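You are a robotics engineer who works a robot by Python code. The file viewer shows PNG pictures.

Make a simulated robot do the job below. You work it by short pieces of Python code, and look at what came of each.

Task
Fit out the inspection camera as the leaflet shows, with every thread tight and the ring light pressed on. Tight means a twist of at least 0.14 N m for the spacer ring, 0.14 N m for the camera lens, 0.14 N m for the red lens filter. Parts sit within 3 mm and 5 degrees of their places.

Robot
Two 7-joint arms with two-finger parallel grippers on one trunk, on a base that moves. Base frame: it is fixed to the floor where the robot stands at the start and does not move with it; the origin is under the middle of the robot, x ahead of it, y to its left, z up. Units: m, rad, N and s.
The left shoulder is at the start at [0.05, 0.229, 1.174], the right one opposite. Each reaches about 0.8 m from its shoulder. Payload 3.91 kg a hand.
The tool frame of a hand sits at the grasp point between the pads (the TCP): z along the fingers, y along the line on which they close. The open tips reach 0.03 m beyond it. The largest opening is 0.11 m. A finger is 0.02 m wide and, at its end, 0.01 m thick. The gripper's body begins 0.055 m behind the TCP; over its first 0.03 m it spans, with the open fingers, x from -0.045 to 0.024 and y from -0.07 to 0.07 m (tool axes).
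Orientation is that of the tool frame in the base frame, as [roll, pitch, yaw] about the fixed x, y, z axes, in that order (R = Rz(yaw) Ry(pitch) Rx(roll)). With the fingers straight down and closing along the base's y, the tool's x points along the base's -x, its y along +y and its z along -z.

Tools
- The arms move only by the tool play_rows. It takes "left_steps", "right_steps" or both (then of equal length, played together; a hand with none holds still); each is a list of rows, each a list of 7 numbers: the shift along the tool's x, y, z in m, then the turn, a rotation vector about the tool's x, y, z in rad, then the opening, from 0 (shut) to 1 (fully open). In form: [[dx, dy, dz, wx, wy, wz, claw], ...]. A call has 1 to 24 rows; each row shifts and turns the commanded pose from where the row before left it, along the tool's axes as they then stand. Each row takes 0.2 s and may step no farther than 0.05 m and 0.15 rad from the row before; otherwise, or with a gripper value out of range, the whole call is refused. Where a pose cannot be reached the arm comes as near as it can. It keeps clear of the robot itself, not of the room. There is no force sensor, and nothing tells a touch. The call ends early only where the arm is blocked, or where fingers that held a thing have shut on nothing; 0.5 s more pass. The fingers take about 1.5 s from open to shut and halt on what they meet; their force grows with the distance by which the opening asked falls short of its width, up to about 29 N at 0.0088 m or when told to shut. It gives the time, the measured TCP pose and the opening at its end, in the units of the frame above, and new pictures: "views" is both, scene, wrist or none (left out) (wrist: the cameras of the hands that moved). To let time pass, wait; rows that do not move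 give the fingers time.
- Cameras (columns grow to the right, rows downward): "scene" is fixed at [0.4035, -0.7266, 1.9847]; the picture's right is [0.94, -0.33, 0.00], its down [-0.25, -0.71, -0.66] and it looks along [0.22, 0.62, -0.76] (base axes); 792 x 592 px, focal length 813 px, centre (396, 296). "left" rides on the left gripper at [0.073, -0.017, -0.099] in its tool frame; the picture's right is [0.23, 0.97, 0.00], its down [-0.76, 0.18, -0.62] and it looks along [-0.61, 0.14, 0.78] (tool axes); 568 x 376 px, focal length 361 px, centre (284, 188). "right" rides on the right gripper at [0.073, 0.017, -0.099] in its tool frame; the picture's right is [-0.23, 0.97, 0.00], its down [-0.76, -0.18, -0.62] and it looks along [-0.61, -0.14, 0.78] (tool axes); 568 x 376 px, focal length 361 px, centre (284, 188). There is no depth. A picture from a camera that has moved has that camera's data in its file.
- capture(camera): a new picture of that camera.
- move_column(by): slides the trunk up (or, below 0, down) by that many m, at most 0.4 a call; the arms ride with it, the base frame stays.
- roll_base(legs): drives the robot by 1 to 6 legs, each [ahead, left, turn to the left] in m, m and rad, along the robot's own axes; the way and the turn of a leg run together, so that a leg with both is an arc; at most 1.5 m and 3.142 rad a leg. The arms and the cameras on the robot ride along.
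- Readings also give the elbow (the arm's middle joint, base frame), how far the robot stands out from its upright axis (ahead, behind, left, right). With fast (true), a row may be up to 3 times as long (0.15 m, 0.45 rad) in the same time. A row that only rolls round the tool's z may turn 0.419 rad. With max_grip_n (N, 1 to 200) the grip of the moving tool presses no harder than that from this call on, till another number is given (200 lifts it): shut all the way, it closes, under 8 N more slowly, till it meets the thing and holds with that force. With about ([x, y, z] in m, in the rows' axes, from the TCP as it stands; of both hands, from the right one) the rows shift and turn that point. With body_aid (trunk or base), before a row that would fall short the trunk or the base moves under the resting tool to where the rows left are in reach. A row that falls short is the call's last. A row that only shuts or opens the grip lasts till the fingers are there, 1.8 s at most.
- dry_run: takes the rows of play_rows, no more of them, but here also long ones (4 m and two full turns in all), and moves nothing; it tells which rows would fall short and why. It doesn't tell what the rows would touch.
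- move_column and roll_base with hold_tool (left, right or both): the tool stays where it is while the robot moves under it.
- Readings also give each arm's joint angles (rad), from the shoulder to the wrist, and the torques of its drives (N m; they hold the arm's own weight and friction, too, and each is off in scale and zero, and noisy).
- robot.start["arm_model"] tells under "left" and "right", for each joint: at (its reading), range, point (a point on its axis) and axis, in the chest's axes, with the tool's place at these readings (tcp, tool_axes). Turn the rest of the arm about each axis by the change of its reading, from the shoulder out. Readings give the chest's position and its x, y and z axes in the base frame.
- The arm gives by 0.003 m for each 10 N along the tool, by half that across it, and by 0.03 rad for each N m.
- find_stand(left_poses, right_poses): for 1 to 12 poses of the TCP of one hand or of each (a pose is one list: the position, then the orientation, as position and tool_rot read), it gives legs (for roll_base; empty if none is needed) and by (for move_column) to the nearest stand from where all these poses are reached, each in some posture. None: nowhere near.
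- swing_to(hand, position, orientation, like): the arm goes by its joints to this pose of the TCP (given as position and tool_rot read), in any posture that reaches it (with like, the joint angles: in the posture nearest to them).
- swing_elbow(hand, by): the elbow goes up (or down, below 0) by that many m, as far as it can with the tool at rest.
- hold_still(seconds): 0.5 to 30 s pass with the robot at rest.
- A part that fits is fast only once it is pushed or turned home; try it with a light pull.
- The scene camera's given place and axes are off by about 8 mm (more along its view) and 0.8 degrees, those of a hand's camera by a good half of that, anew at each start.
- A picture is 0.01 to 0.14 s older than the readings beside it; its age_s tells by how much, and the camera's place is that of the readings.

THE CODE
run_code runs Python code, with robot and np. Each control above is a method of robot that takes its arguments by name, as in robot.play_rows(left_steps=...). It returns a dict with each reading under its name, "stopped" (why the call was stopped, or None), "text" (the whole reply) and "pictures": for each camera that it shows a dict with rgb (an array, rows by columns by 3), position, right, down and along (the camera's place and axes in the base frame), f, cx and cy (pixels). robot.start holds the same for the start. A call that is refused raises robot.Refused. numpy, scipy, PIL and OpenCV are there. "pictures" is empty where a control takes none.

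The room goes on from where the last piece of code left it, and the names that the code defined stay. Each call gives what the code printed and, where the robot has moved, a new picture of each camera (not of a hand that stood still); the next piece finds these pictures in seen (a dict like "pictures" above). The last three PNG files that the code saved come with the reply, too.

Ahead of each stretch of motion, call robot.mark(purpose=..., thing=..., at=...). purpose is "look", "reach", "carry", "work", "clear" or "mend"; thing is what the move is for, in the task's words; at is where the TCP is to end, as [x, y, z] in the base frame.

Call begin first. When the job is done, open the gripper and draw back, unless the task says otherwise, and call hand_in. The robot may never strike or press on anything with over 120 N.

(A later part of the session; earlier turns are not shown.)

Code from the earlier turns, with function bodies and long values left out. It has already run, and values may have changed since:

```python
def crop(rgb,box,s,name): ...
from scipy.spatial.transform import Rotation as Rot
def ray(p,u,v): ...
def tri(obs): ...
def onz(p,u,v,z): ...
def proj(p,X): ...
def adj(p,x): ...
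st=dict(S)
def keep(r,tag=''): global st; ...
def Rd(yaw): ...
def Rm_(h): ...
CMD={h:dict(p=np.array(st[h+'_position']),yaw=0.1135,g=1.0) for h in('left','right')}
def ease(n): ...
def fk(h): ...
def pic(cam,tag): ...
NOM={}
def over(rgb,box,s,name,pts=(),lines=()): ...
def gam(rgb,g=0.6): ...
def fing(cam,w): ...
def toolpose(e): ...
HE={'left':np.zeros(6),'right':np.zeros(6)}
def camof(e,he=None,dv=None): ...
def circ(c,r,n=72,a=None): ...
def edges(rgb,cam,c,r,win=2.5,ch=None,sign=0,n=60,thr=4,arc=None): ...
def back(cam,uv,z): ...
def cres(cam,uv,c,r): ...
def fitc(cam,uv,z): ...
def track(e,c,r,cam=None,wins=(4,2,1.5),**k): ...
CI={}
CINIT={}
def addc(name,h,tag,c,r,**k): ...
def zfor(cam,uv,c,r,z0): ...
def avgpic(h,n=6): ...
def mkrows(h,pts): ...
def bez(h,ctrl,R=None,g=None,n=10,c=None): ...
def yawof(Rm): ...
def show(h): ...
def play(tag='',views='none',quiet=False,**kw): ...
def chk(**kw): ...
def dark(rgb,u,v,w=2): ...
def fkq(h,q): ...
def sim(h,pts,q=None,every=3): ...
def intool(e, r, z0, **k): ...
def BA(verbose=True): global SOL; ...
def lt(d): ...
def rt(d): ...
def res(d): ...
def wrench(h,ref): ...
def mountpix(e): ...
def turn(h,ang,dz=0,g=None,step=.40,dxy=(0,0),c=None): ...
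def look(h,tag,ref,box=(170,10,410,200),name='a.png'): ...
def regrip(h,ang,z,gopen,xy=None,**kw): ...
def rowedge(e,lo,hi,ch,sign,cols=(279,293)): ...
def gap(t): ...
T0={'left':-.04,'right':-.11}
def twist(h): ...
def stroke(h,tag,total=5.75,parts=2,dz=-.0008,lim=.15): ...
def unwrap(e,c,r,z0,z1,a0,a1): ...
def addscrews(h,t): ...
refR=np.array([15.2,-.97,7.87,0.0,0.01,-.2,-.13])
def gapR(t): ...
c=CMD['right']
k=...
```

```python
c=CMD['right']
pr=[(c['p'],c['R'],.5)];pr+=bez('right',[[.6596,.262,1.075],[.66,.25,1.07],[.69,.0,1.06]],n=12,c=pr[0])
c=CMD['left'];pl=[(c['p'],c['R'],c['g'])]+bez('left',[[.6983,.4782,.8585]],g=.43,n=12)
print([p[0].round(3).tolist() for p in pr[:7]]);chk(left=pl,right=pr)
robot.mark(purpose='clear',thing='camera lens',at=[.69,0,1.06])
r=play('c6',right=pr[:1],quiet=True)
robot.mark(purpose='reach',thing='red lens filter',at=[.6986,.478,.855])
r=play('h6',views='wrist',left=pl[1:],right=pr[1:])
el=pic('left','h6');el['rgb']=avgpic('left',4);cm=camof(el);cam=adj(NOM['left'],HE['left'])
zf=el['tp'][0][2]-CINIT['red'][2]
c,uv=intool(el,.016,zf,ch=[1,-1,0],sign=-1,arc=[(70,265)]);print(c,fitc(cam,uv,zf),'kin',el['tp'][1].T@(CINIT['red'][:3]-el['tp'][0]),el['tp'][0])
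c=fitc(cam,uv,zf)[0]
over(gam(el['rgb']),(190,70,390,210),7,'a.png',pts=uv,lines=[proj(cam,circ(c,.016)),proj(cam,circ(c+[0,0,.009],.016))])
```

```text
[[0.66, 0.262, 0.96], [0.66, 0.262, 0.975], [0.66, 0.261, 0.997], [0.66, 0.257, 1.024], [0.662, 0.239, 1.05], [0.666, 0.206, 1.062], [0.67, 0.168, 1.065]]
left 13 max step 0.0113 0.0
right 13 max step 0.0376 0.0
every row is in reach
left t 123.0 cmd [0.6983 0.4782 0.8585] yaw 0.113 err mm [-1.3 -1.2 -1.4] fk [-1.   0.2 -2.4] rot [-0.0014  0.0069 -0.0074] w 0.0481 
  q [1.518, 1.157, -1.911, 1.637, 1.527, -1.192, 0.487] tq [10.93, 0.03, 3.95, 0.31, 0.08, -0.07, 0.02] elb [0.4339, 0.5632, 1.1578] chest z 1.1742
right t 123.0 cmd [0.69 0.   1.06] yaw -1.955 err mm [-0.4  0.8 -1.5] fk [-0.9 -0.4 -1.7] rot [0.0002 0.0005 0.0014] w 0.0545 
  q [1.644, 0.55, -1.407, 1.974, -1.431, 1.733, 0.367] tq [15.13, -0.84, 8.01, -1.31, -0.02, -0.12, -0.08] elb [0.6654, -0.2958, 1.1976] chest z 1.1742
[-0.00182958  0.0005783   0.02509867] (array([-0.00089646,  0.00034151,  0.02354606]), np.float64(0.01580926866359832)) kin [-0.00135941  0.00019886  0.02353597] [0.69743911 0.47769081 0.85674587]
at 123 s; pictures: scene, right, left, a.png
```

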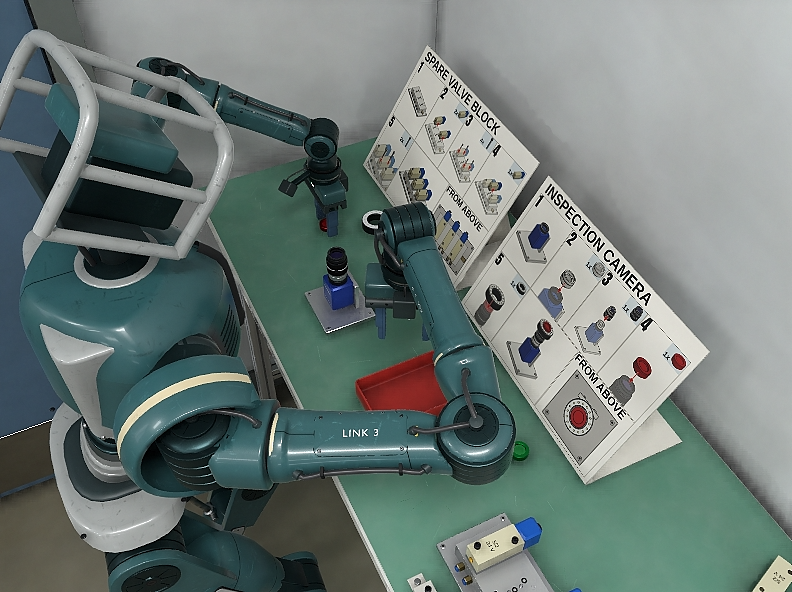

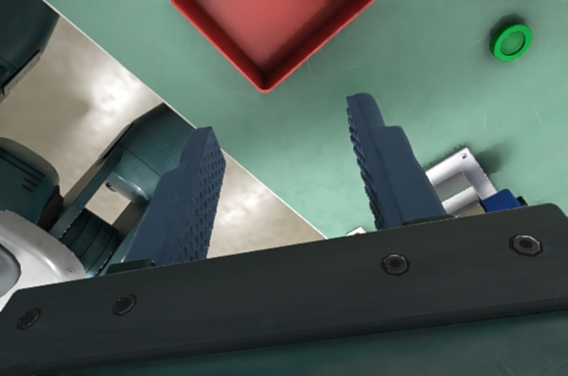

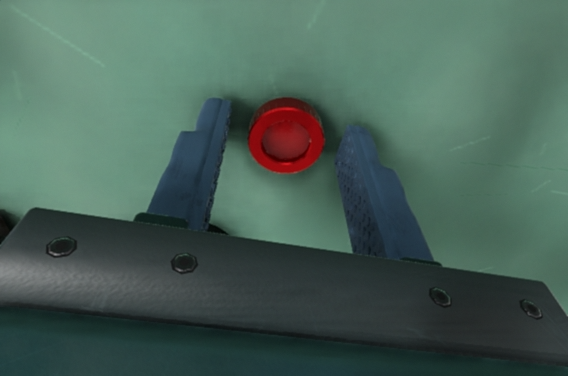

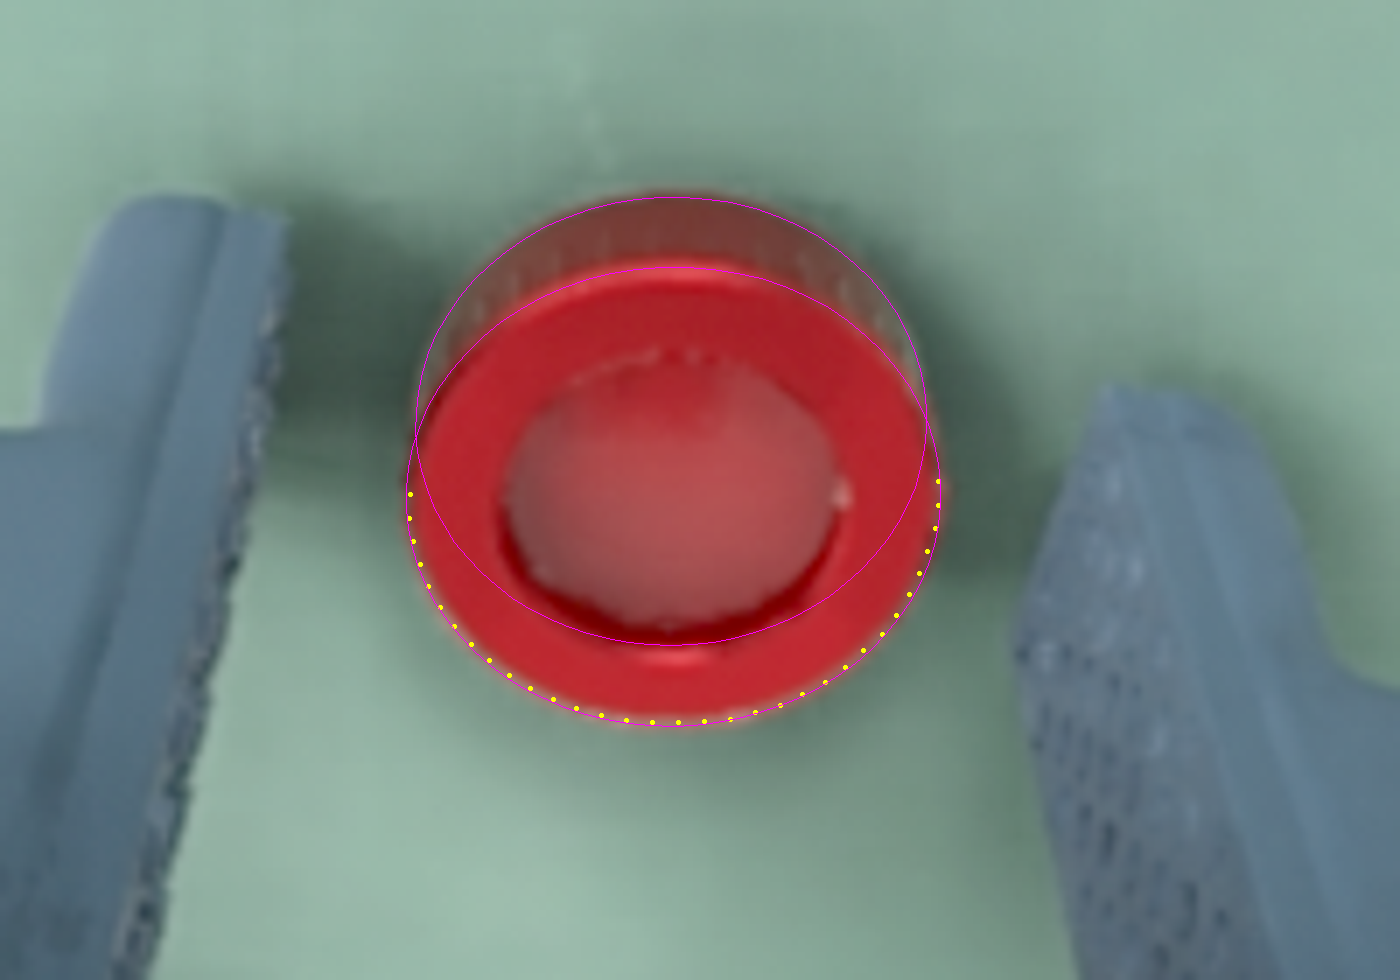

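```python
CI['red'][('left','h6')]=uv
CMD['left']['p']=CMD['left']['p']+[-.0005,-.0003,-.0016];CMD['left']['R']=Rot.from_rotvec([-.001,.004,0]).as_matrix()@CMD['left']['R']
tgt=CMD['left']['p']+Rd(.113)@[-.0009,.0003,.002]
r=play('g6',views='wrist',left=[(tgt,Rd(.113),.40),(tgt,Rd(.113),.36),(tgt,Rd(.113),0.)],max_grip_n=200)
el=pic('left','g6');el['rgb']=avgpic('left',4);cm=camof(el)
zf=el['tp'][0][2]-CINIT['red'][2]
c,uv=intool(el,.0158,zf,ch=[1,-1,0],sign=-1,arc=[(70,265)]);print(c,fitc(cam,uv,zf),el['tp'][0])
c=fitc(cam,uv,zf)[0];cF=c
over(gam(el['rgb']),(190,70,390,210),7,'a.png',pts=uv,lines=[proj(cam,circ(c,.016)),proj(cam,circ(c+[0,0,.0095],.016))])
```

```text
left t 124.1 cmd [0.6987 0.4783 0.8549] yaw 0.113 err mm [ 0.1 -0.5  0.5] fk [-0.8 -0.8 -1.3] rot [ 0.0018 -0.0018 -0.0064] w 0.0301 
  q [1.513, 1.157, -1.913, 1.644, 1.511, -1.178, 0.497] tq [11.19, 0.43, 4.04, 0.08, 0.13, -0.11, 0.0] elb [0.437, 0.5653, 1.1592] chest z 1.1742
[-0.00207956  0.00056312  0.02424993] (array([-2.25432306e-04,  9.46304900e-05,  2.12053984e-02]), np.float64(0.015431664736981012)) [0.69829813 0.47750286 0.8544052 ]
at 124 s; pictures: scene, left, a.png
```

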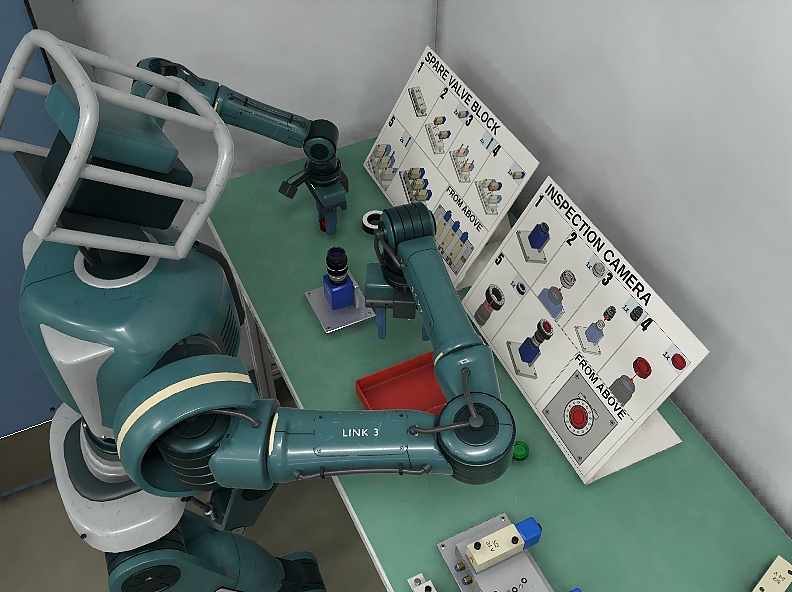

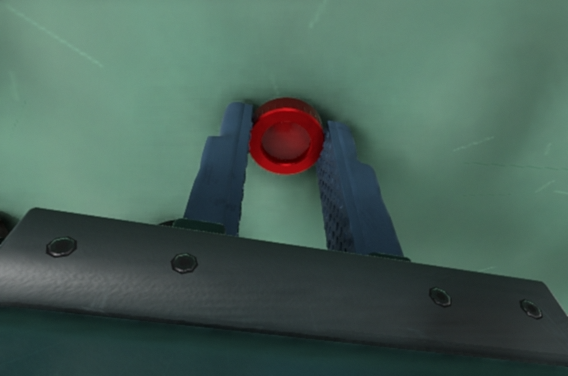

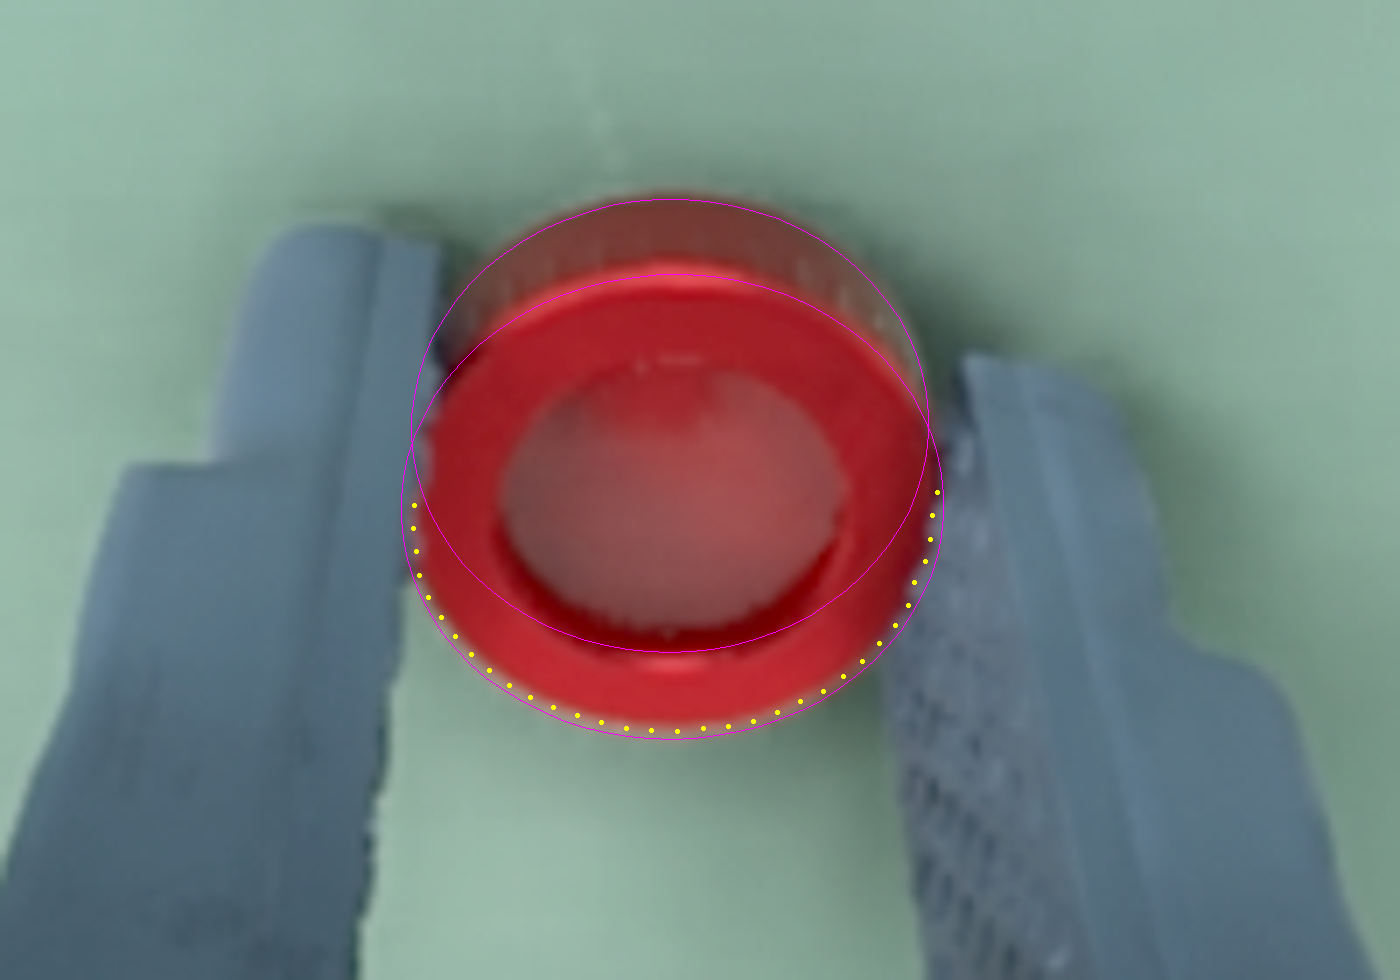

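```python
p=bez('left',[[.6987,.478,1.04],[.675,.38,1.07],[.6596,.262,1.05]],R=Rd(1.66),n=19);chk(left=p);print([q[0].round(3).tolist() for q in p[8::2]])
robot.mark(purpose='carry',thing='red lens filter',at=[.6596,.262,.999])
r=play('m8',views='wrist',left=p)
el=pic('left','m8');el['rgb']=avgpic('left',4);cm=camof(el)
addscrews('left','m8')
u=addc('lt','left','m8',[.6596,.262,.9638],.013,ch=[1,0,0],sign=1,thr=3,wins=(2.5,1.2),arc=[(150,400)])
print(el['tp'][0])
over(gam(el['rgb']),(170,10,410,200),6,'a.png',pts=u,lines=[proj(cm,circ([.6596,.262,.9638],.0157)),proj(cam,circ(cF,.016))])
```

```text
left 19 max step 0.0249 0.109
every row is in reach
[[0.689, 0.436, 1.01], [0.682, 0.397, 1.04], [0.674, 0.353, 1.053], [0.667, 0.313, 1.055], [0.662, 0.282, 1.053], [0.66, 0.262, 1.05]]
left t 128.4 cmd [0.6596 0.262  1.05  ] yaw 1.66 err mm [-2.3 -0.6 -0.9] fk [-1.6 -0.3  0.8] rot [ 0.0009  0.0017 -0.0034] w 0.03 
  q [1.901, 0.869, -1.723, 2.093, 1.806, -1.559, 2.749] tq [11.19, -1.65, 4.03, -1.31, 0.1, 0.01, -0.08] elb [0.5023, 0.5198, 1.2393] chest z 1.1742
nl [0.6 0.5]
fl [0.7 0.4]
lt left m8 41 [0.6589 0.2622 0.9638] 0.01299 rms 0.33
[0.65757053 0.26160148 1.05001477]
at 128 s; pictures: scene, left, a.png
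```

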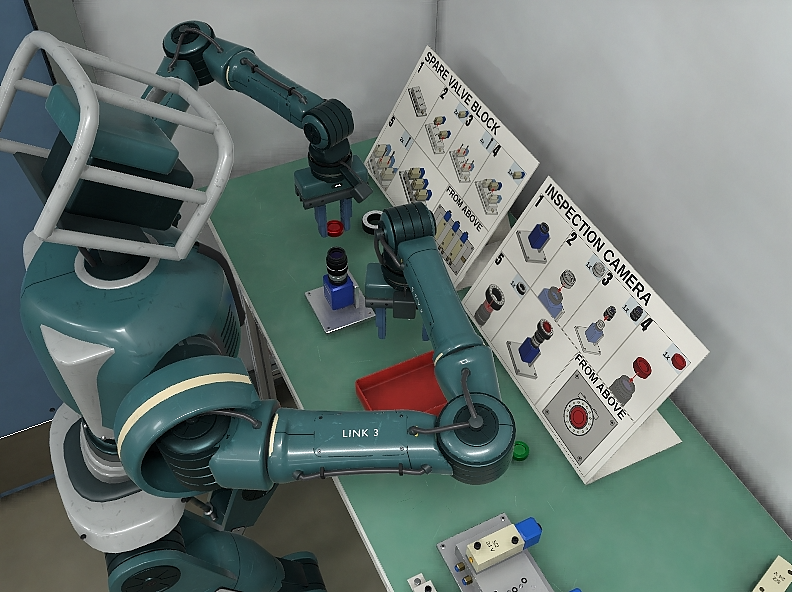

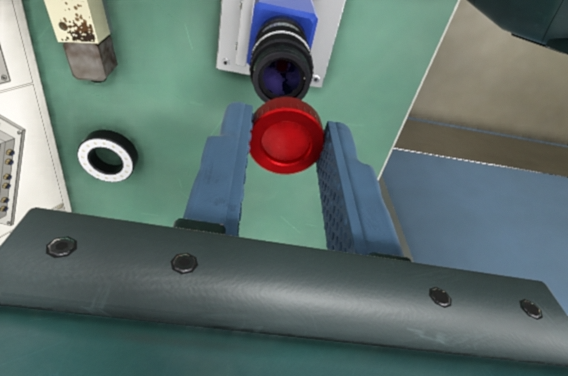

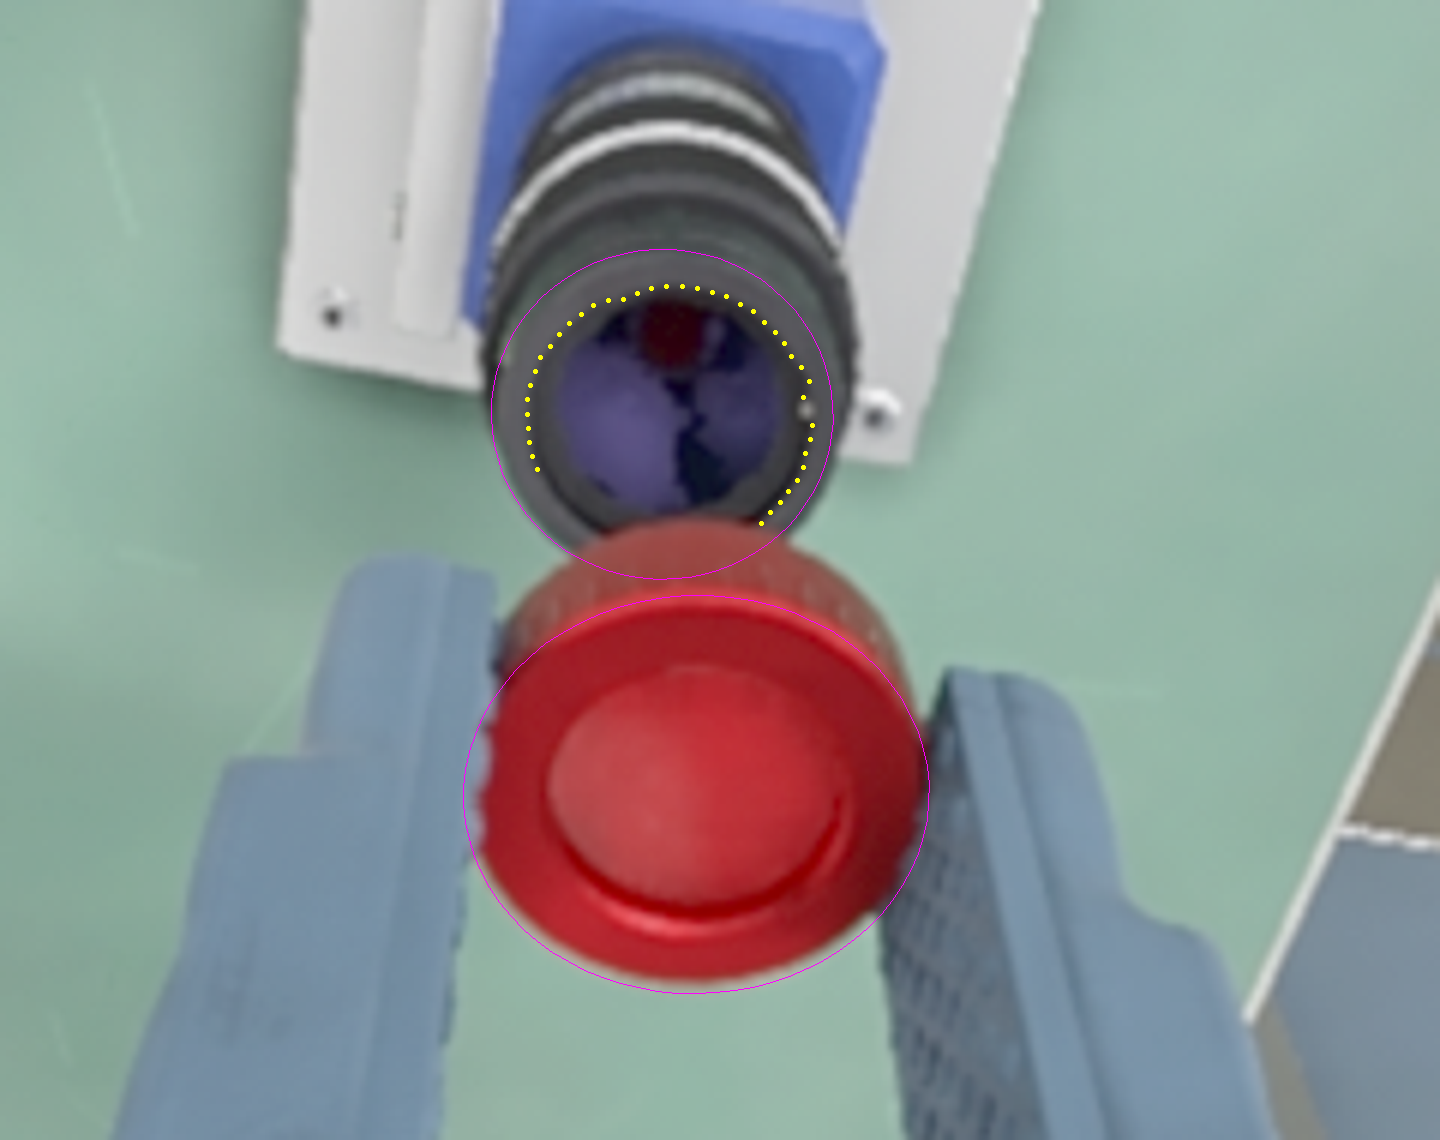

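```python
CMD['left']['p']=CMD['left']['p']+[-.0013,-.0006,0]
r=play('m9',views='wrist',left=bez('left',[[.6596,.2620,1.0035]],R=Rd(1.78),n=4))
el=pic('left','m9');el['rgb']=avgpic('left',4);cm=camof(el);addscrews('left','m9');print(el['tp'][0])
LT=np.array([.6596,.262,.9638])
over(gam(el['rgb']),(200,30,370,190),8,'a.png',lines=[proj(cm,circ(LT,.0157)),proj(cm,circ(LT-[0,0,.013],.018))])
```

```text
left t 129.6 cmd [0.6596 0.262  1.0035] yaw 1.78 err mm [1.3 0.4 0.8] fk [ 0.8  0.9 -0.3] rot [ 0.0004  0.0027 -0.0044] w 0.03 
  q [1.824, 0.867, -1.799, 2.11, 1.693, -1.461, 2.878] tq [11.11, -2.52, 3.97, -0.82, 0.06, -0.02, 0.04] elb [0.5074, 0.5174, 1.2243] chest z 1.1747
fl [-0.3  0.9]
[0.66051501 0.26249061 1.00345377]
at 130 s; pictures: scene, left, a.png
```

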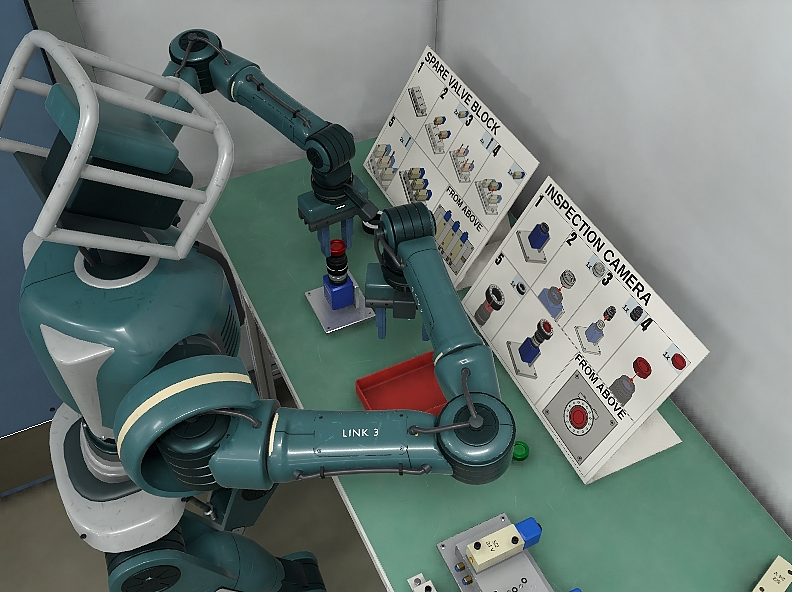

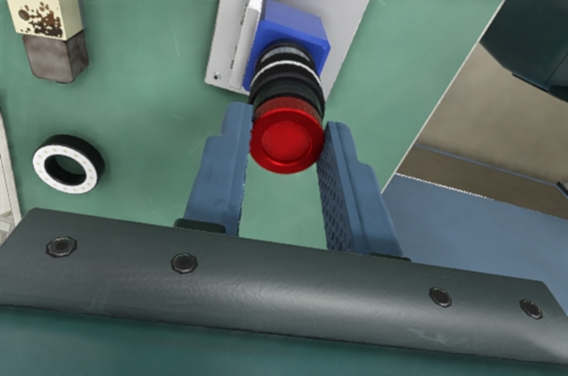

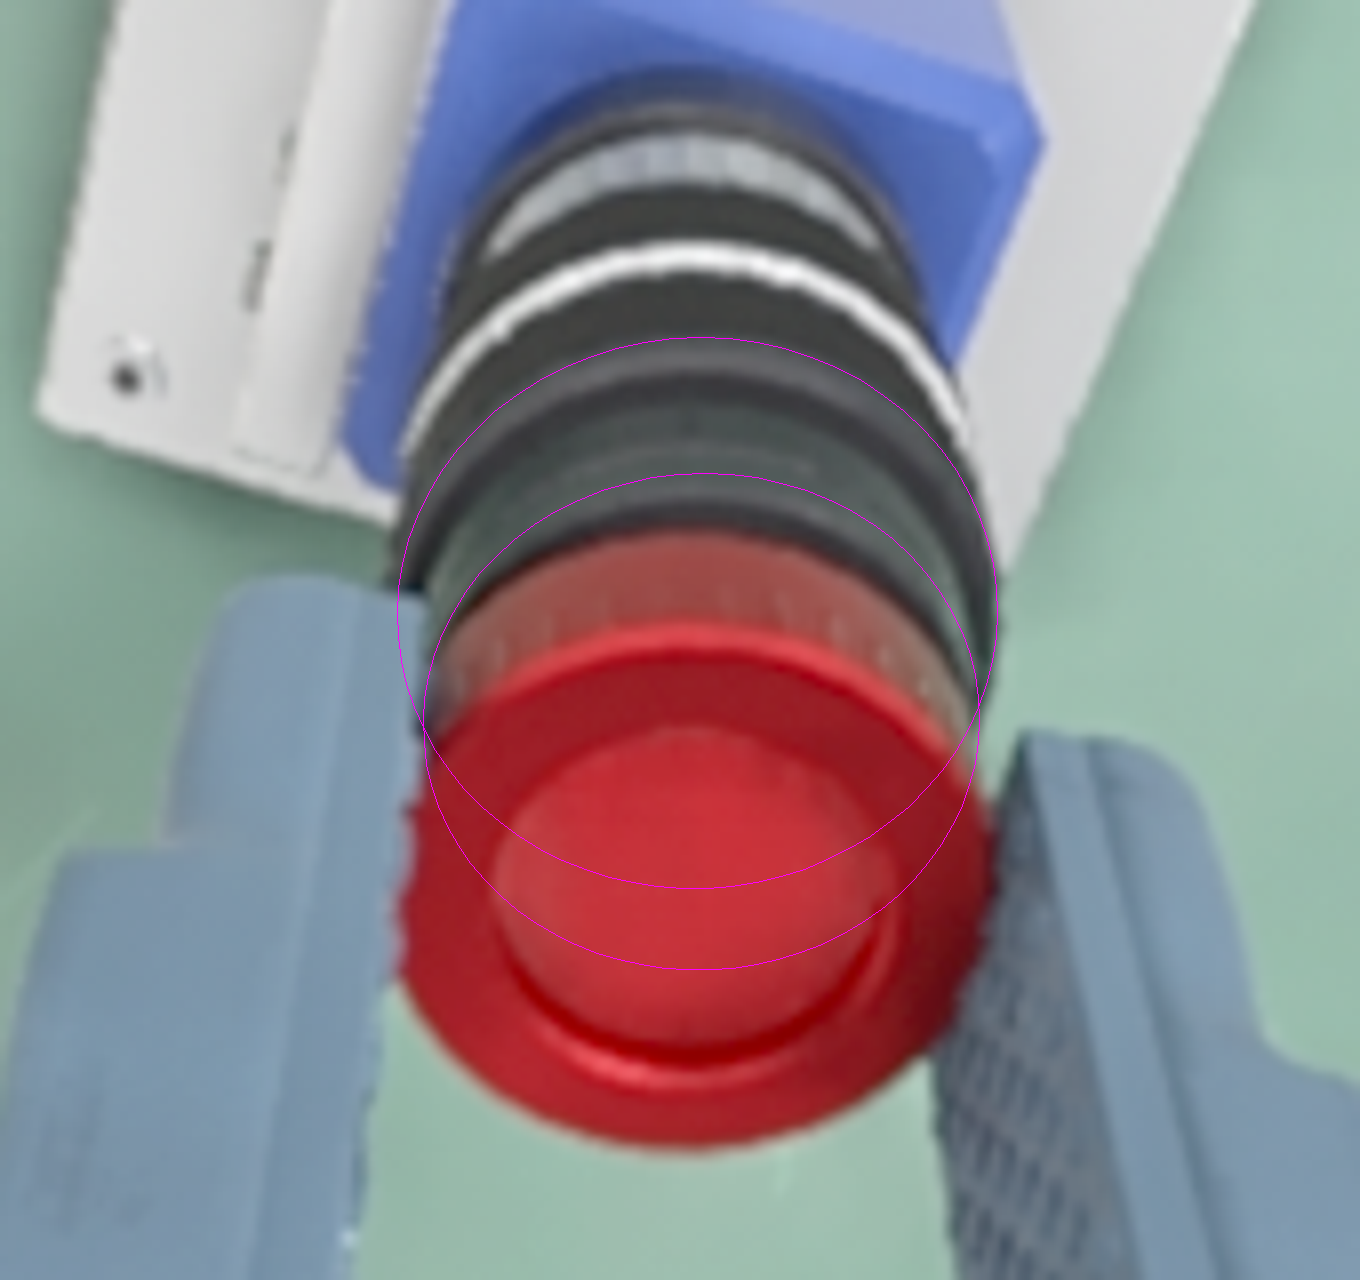

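```python
refL=np.array([11.15,-2.1,4.0,-.9,.07,0,-.02])
def gapF(t):
    e=pic('left',t);a=rowedge(e,56,74,[0,1,0],1);b=rowedge(e,90,104,[1,-.5,0],1);print('   gap px',round(b-a,2),a,b)
gapF('m9')
r=play('m10',views='wrist',left=bez('left',[[.6591,.2618,.9968]],n=3))
el=look('left','m10',refL);gapF('m10')
```

```text
gap px 36.33 60.58 96.91
left t 130.3 cmd [0.6591 0.2618 0.9968] yaw 1.78 err mm [1.1 0.9 1.6] fk [0.9 0.7 1.7] rot [ 0.0034  0.0034 -0.0054] w 0.03 
  q [1.815, 0.866, -1.803, 2.11, 1.684, -1.456, 2.878] tq [9.5, -3.1, 3.52, -1.21, -0.16, 0.43, -0.1] elb [0.5103, 0.5169, 1.2231] chest z 1.1738
   wrench [ 3.67 -3.24 -4.39  0.33  0.31 -0.08] pix 65.87 tool [0.6599 0.2627 0.9981]
   gap px 34.65 62.49 97.14
at 130 s; pictures: scene, left, a.png
```

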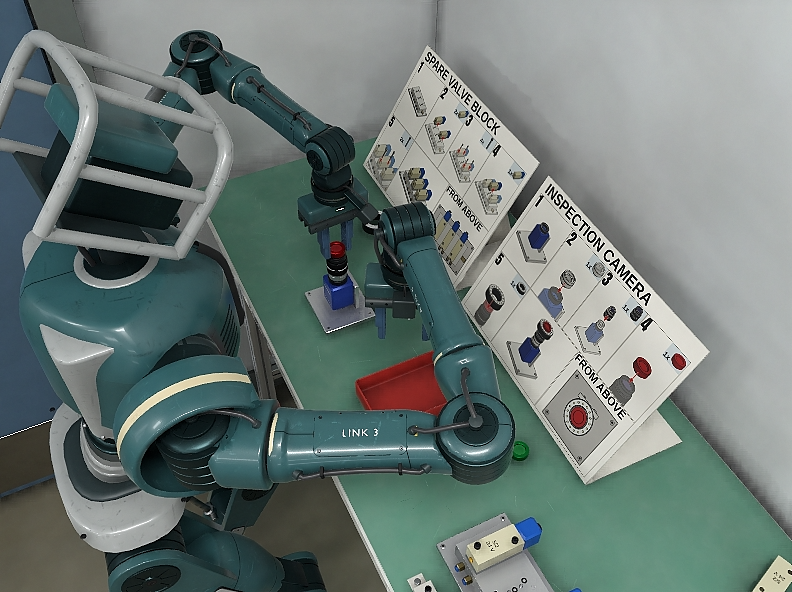

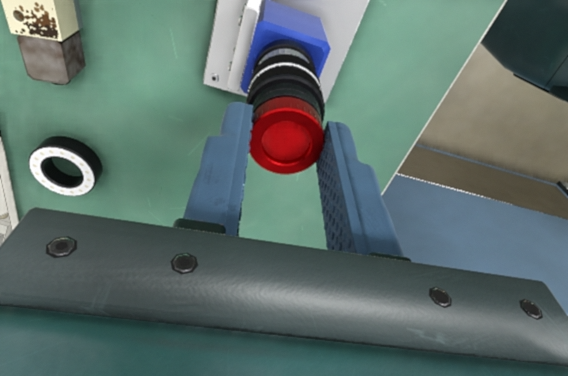

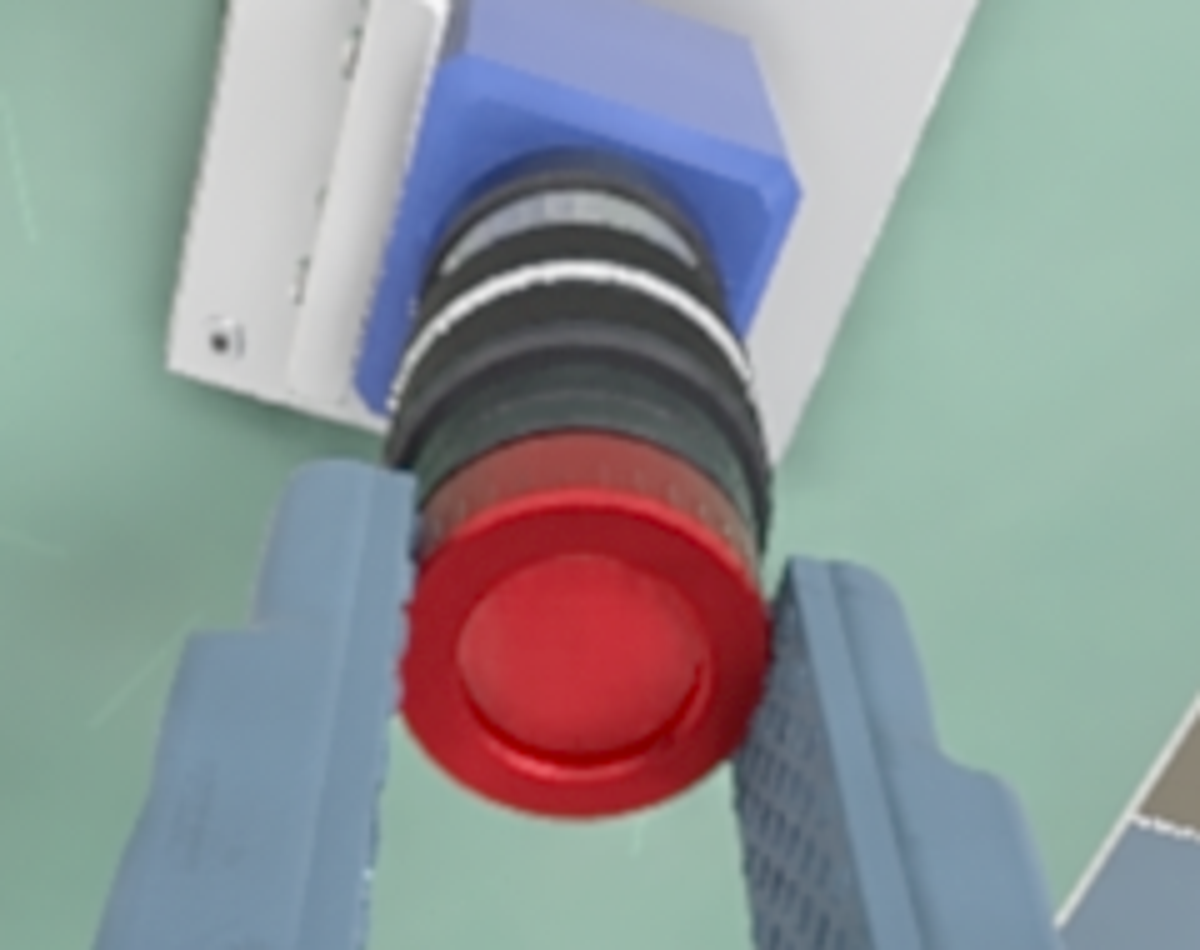

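```python
robot.mark(purpose='work',thing='red lens filter',at=[.6596,.262,.996])
p=turn('left',5.75,dz=-.0004,dxy=(.0002,.0001),step=.419);p=[(a-[0,0,.0005],b,g) for a,b,g in p]
r=play('f1',views='wrist',left=p);el=look('left','f1',refL);gapF('f1');print(twist('left'))
```

```text
left t 133.6 cmd [0.6593 0.2619 0.9959] yaw 2.313 err mm [ 1.  -0.2  2.2] fk [1.3 1.1 1.9] rot [0.0019 0.0039 0.0004] w 0.03 
  q [1.7, 0.88, -1.672, 2.108, 1.642, -1.529, -2.857] tq [10.15, -1.45, 3.55, -0.85, -0.37, 0.5, -0.08] elb [0.5081, 0.5217, 1.1991] chest z 1.1738
   wrench [-1.02  2.06 -4.06 -0.65 -0.81 -0.06] pix 66.57 tool [0.6601 0.2621 0.9982]
   gap px 33.88 63.28 97.16
0.04
at 134 s; pictures: scene, left, a.png
```

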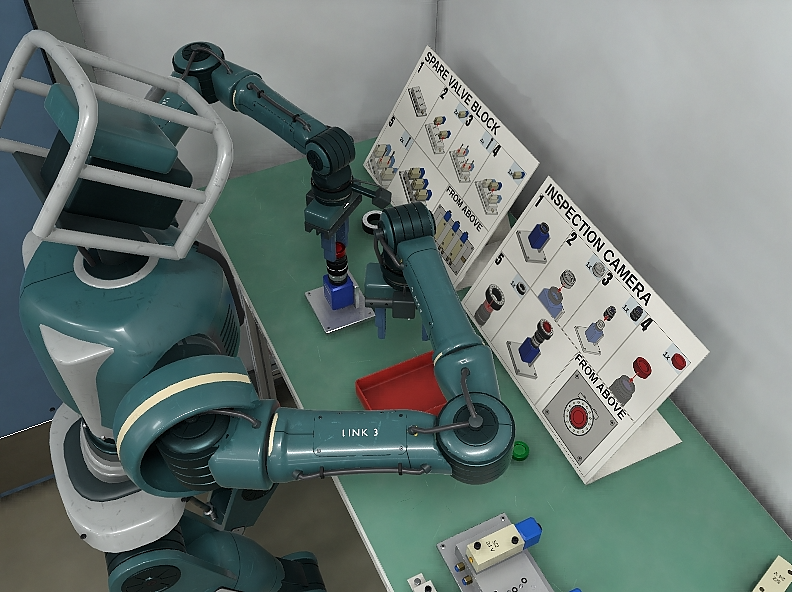

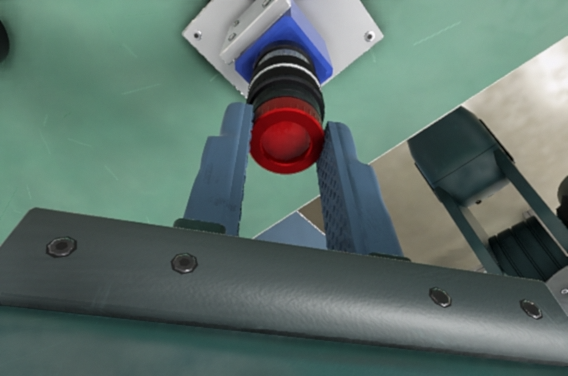

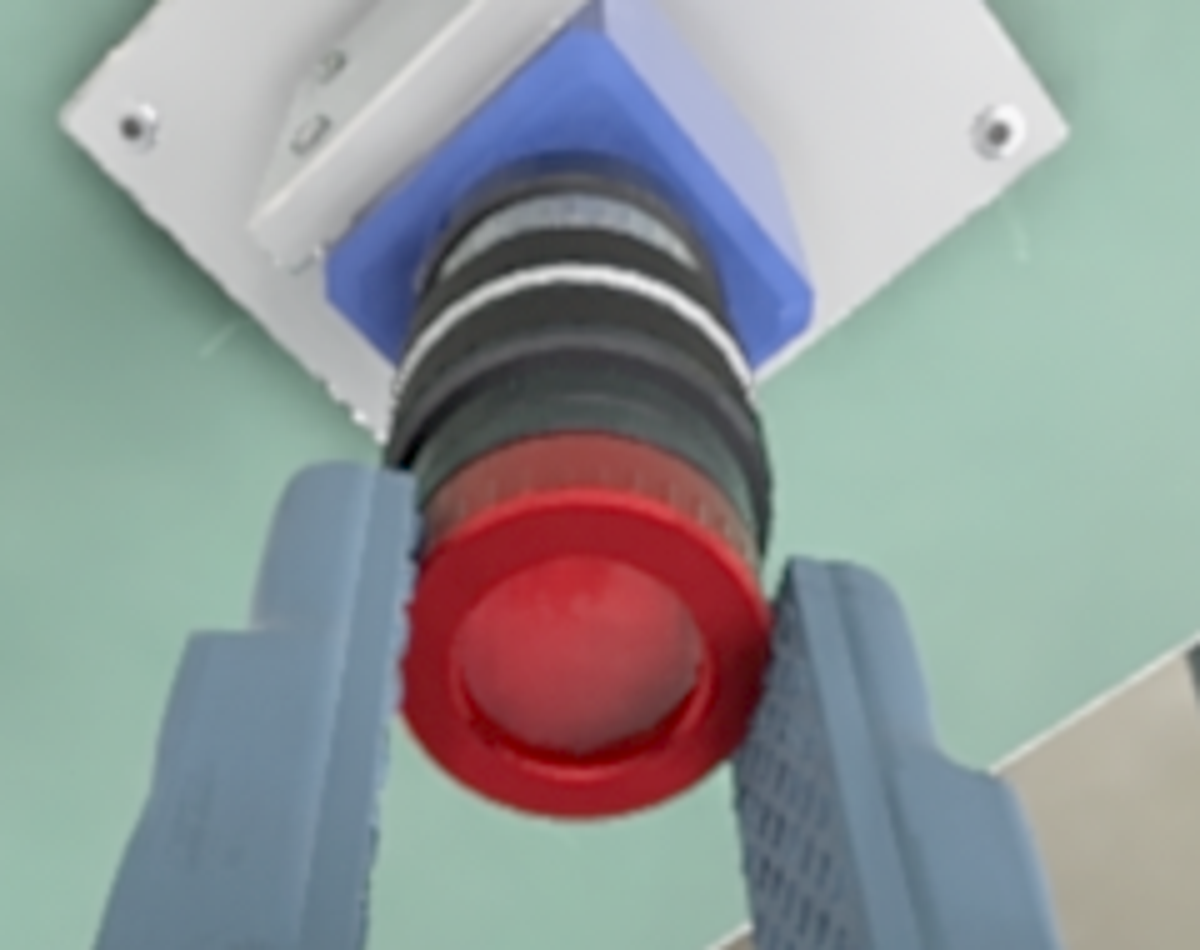

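```python
r=regrip('left',5.75,.9982,.38,xy=(.6594,.2619),max_grip_n=15)
assert not r['stopped'] and .029<st['left_grip_width']<.033
done=stroke('left','f2',parts=2,dz=-.0006);el=look('left','f2',refL);gapF('f2')
```

```text
left t 138.3 cmd [0.6594 0.2619 0.9982] yaw 1.78 err mm [ 1.1 -0.4  0.4] fk [ 0.3 -0.6  1.1] rot [ 0.0006  0.0018 -0.0004] w 0.0306 
  q [1.82, 0.867, -1.806, 2.11, 1.689, -1.454, 2.882] tq [11.93, -1.21, 3.99, -0.53, 0.0, 0.0, 0.04] elb [0.5107, 0.5186, 1.2249] chest z 1.174
   part 0 twist 0.01 q7 0.003 w 0.0306
   part 1 twist -0.08 q7 -2.857 w 0.0306
left t 142.5 cmd [0.6594 0.2619 0.9976] yaw 2.313 err mm [ 1.  -0.4  0.3] fk [ 0.3  1.  -0.7] rot [ 0.0011  0.0018 -0.0016] w 0.0306 
  q [1.689, 0.881, -1.662, 2.112, 1.639, -1.534, -2.857] tq [14.2, -0.37, 5.17, -0.46, 0.09, -0.29, 0.04] elb [0.5112, 0.5199, 1.1958] chest z 1.174
   wrench [-5.4   5.35  6.36 -0.75 -0.89  0.06] pix 67.55 tool [0.6601 0.2621 0.9972]
   gap px 33.4 64.23 97.63
at 143 s; pictures: scene, a.png
```

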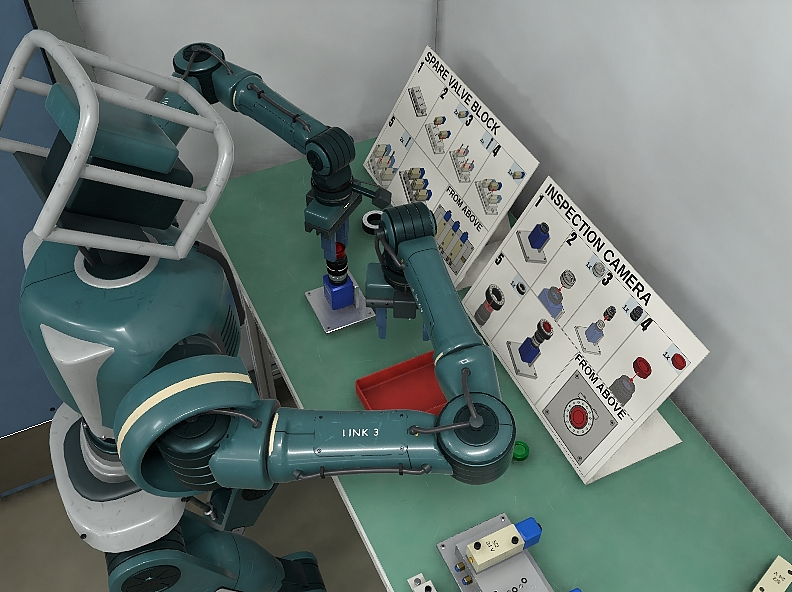

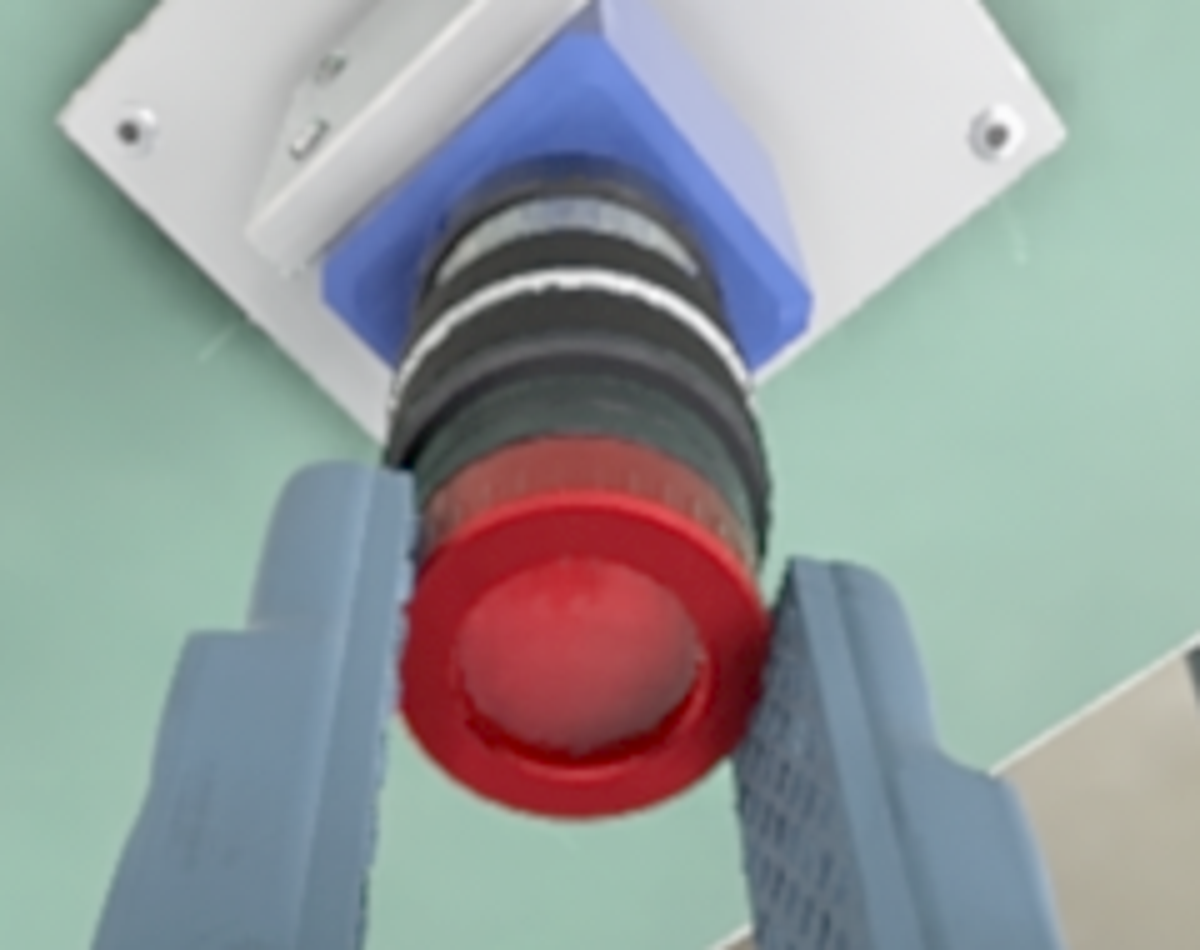

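```python
T0['left']=-.01
for i,(z,parts) in enumerate(((.9974,3),(.9970,3))):
    r=regrip('left',5.75,z,.38,quiet=True)
    assert not r['stopped'] and .029<st['left_grip_width']<.033
    t='f%d'%(i+3);done=stroke('left',t,parts=parts,dz=-.0008,lim=.14);el=look('left',t,refL);gapF(t)
    if done: break
```

```text
part 0 twist 0.07 q7 0.97 w 0.0306
   part 1 twist 0.09 q7 -0.946 w 0.0306
   part 2 twist 0.06 q7 -2.866 w 0.0306
left t 152.1 cmd [0.6594 0.2619 0.9966] yaw 2.313 err mm [-0.3  1.   2.2] fk [ 1.8 -0.3  1.9] rot [-0.0031  0.0034 -0.0056] w 0.0306 
  q [1.714, 0.88, -1.681, 2.107, 1.653, -1.525, -2.866] tq [9.79, -0.71, 3.29, -1.27, -0.36, 0.14, -0.07] elb [0.5093, 0.5219, 1.2009] chest z 1.1723
   wrench [-0.62  4.3  -3.98 -0.76 -0.56 -0.05] pix 66.57 tool [0.6606 0.2622 0.9991]
   gap px 32.19 63.26 95.45
   part 0 twist 0.19 q7 0.965 w 0.0313
left t 158.2 cmd [0.6594 0.2619 0.9967] yaw -0.137 err mm [ 1.8  0.2 -0.4] fk [ 1.3  1.  -0.7] rot [-0.0024  0.0013 -0.0019] w 0.0313 
  q [1.787, 0.873, -1.777, 2.108, 1.672, -1.466, 0.965] tq [11.14, -1.28, 4.04, -1.02, 0.07, -0.08, -0.2] elb [0.5095, 0.523, 1.2181] chest z 1.1734
   wrench [-0.61  3.    0.53 -0.51 -0.06 -0.18] pix 66.9 tool [0.6607 0.2622 0.9962]
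   gap px 32.23 63.49 95.72
at 158 s; pictures: scene, left, a.png
```

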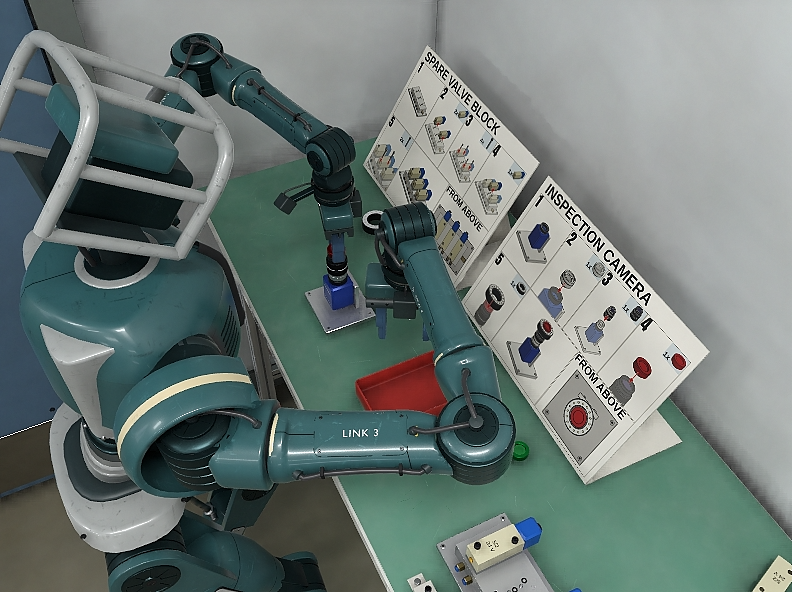

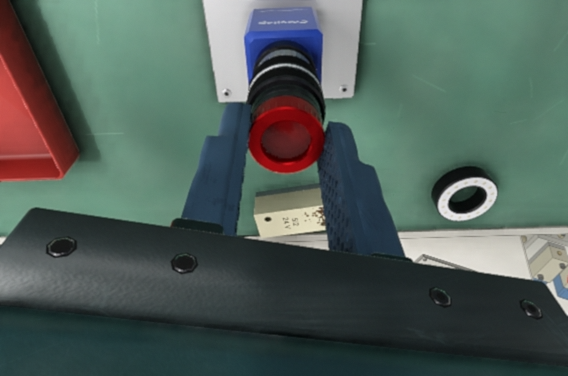

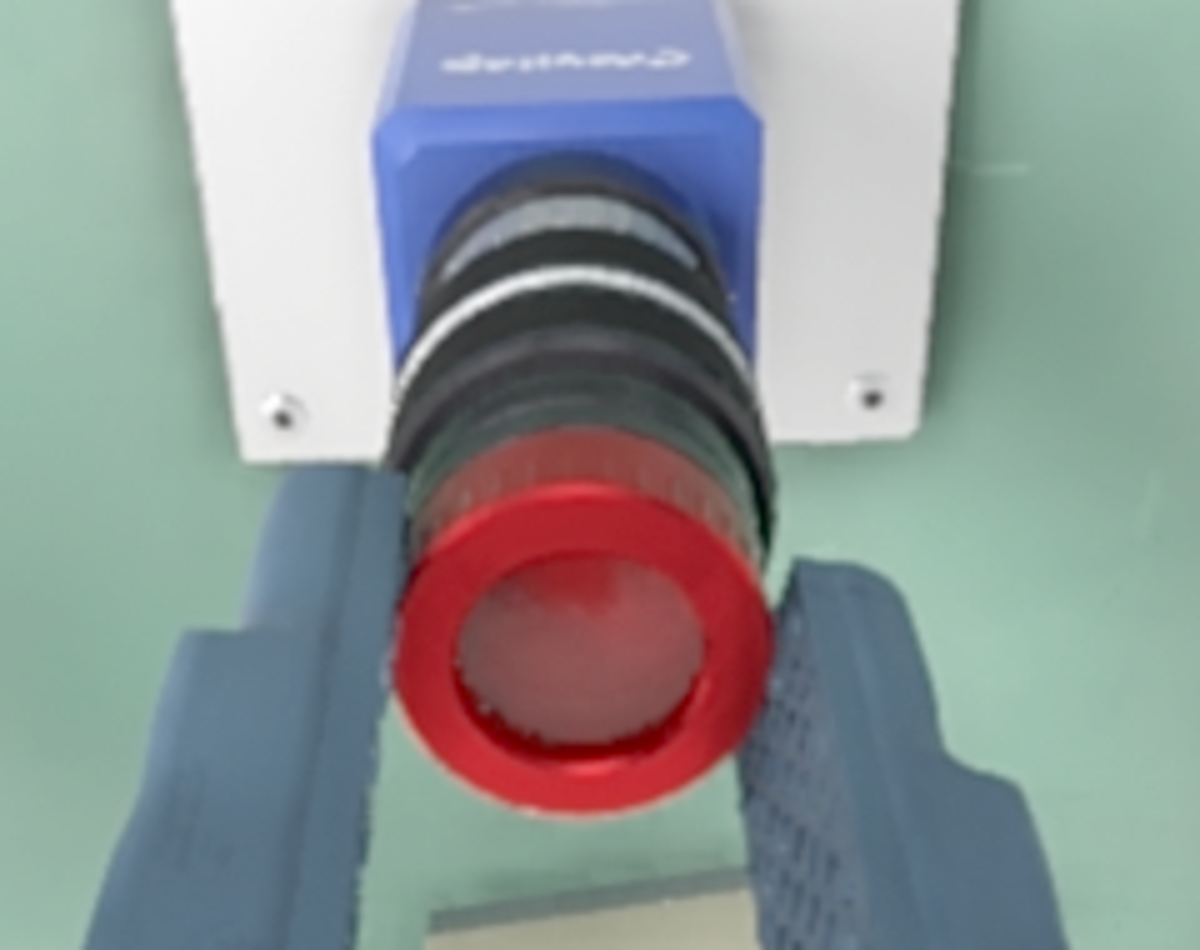

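```python
for k in range(3):
    r=play('f5%d'%k,views='wrist',left=turn('left',.12,step=.06),max_grip_n=200);print('twist',twist('left'))
    if twist('left')>.28: break
el=look('left','f5%d'%k,refL);gapF('f5%d'%k);tagF='f5%d'%k
```

```text
left t 159.0 cmd [0.6594 0.2619 0.9967] yaw -0.257 err mm [ 1.6  0.3 -0.2] fk [ 1.2  0.7 -1.1] rot [-0.0001  0.0021  0.0021] w 0.0306 
  q [1.778, 0.873, -1.768, 2.108, 1.669, -1.471, 0.85] tq [11.17, -1.56, 4.03, -0.51, 0.07, -0.19, -0.22] elb [0.5105, 0.5215, 1.2117] chest z 1.1734
twist 0.21
left t 159.7 cmd [0.6594 0.2619 0.9967] yaw -0.377 err mm [ 1.7  0.1 -0.2] fk [ 1.3  0.5 -0.7] rot [-0.0008  0.0024  0.0101] w 0.0302 
  q [1.773, 0.873, -1.761, 2.108, 1.667, -1.475, 0.738] tq [11.26, -1.17, 4.1, -0.46, 0.05, -0.18, -0.36] elb [0.5109, 0.5192, 1.2151] chest z 1.1734
twist 0.35
   wrench [-2.69  3.91  0.94 -0.59 -0.42 -0.34] pix 66.18 tool [0.6608 0.2618 0.996 ]
   gap px 32.32 62.88 95.2
at 160 s; pictures: scene, left, a.png
```

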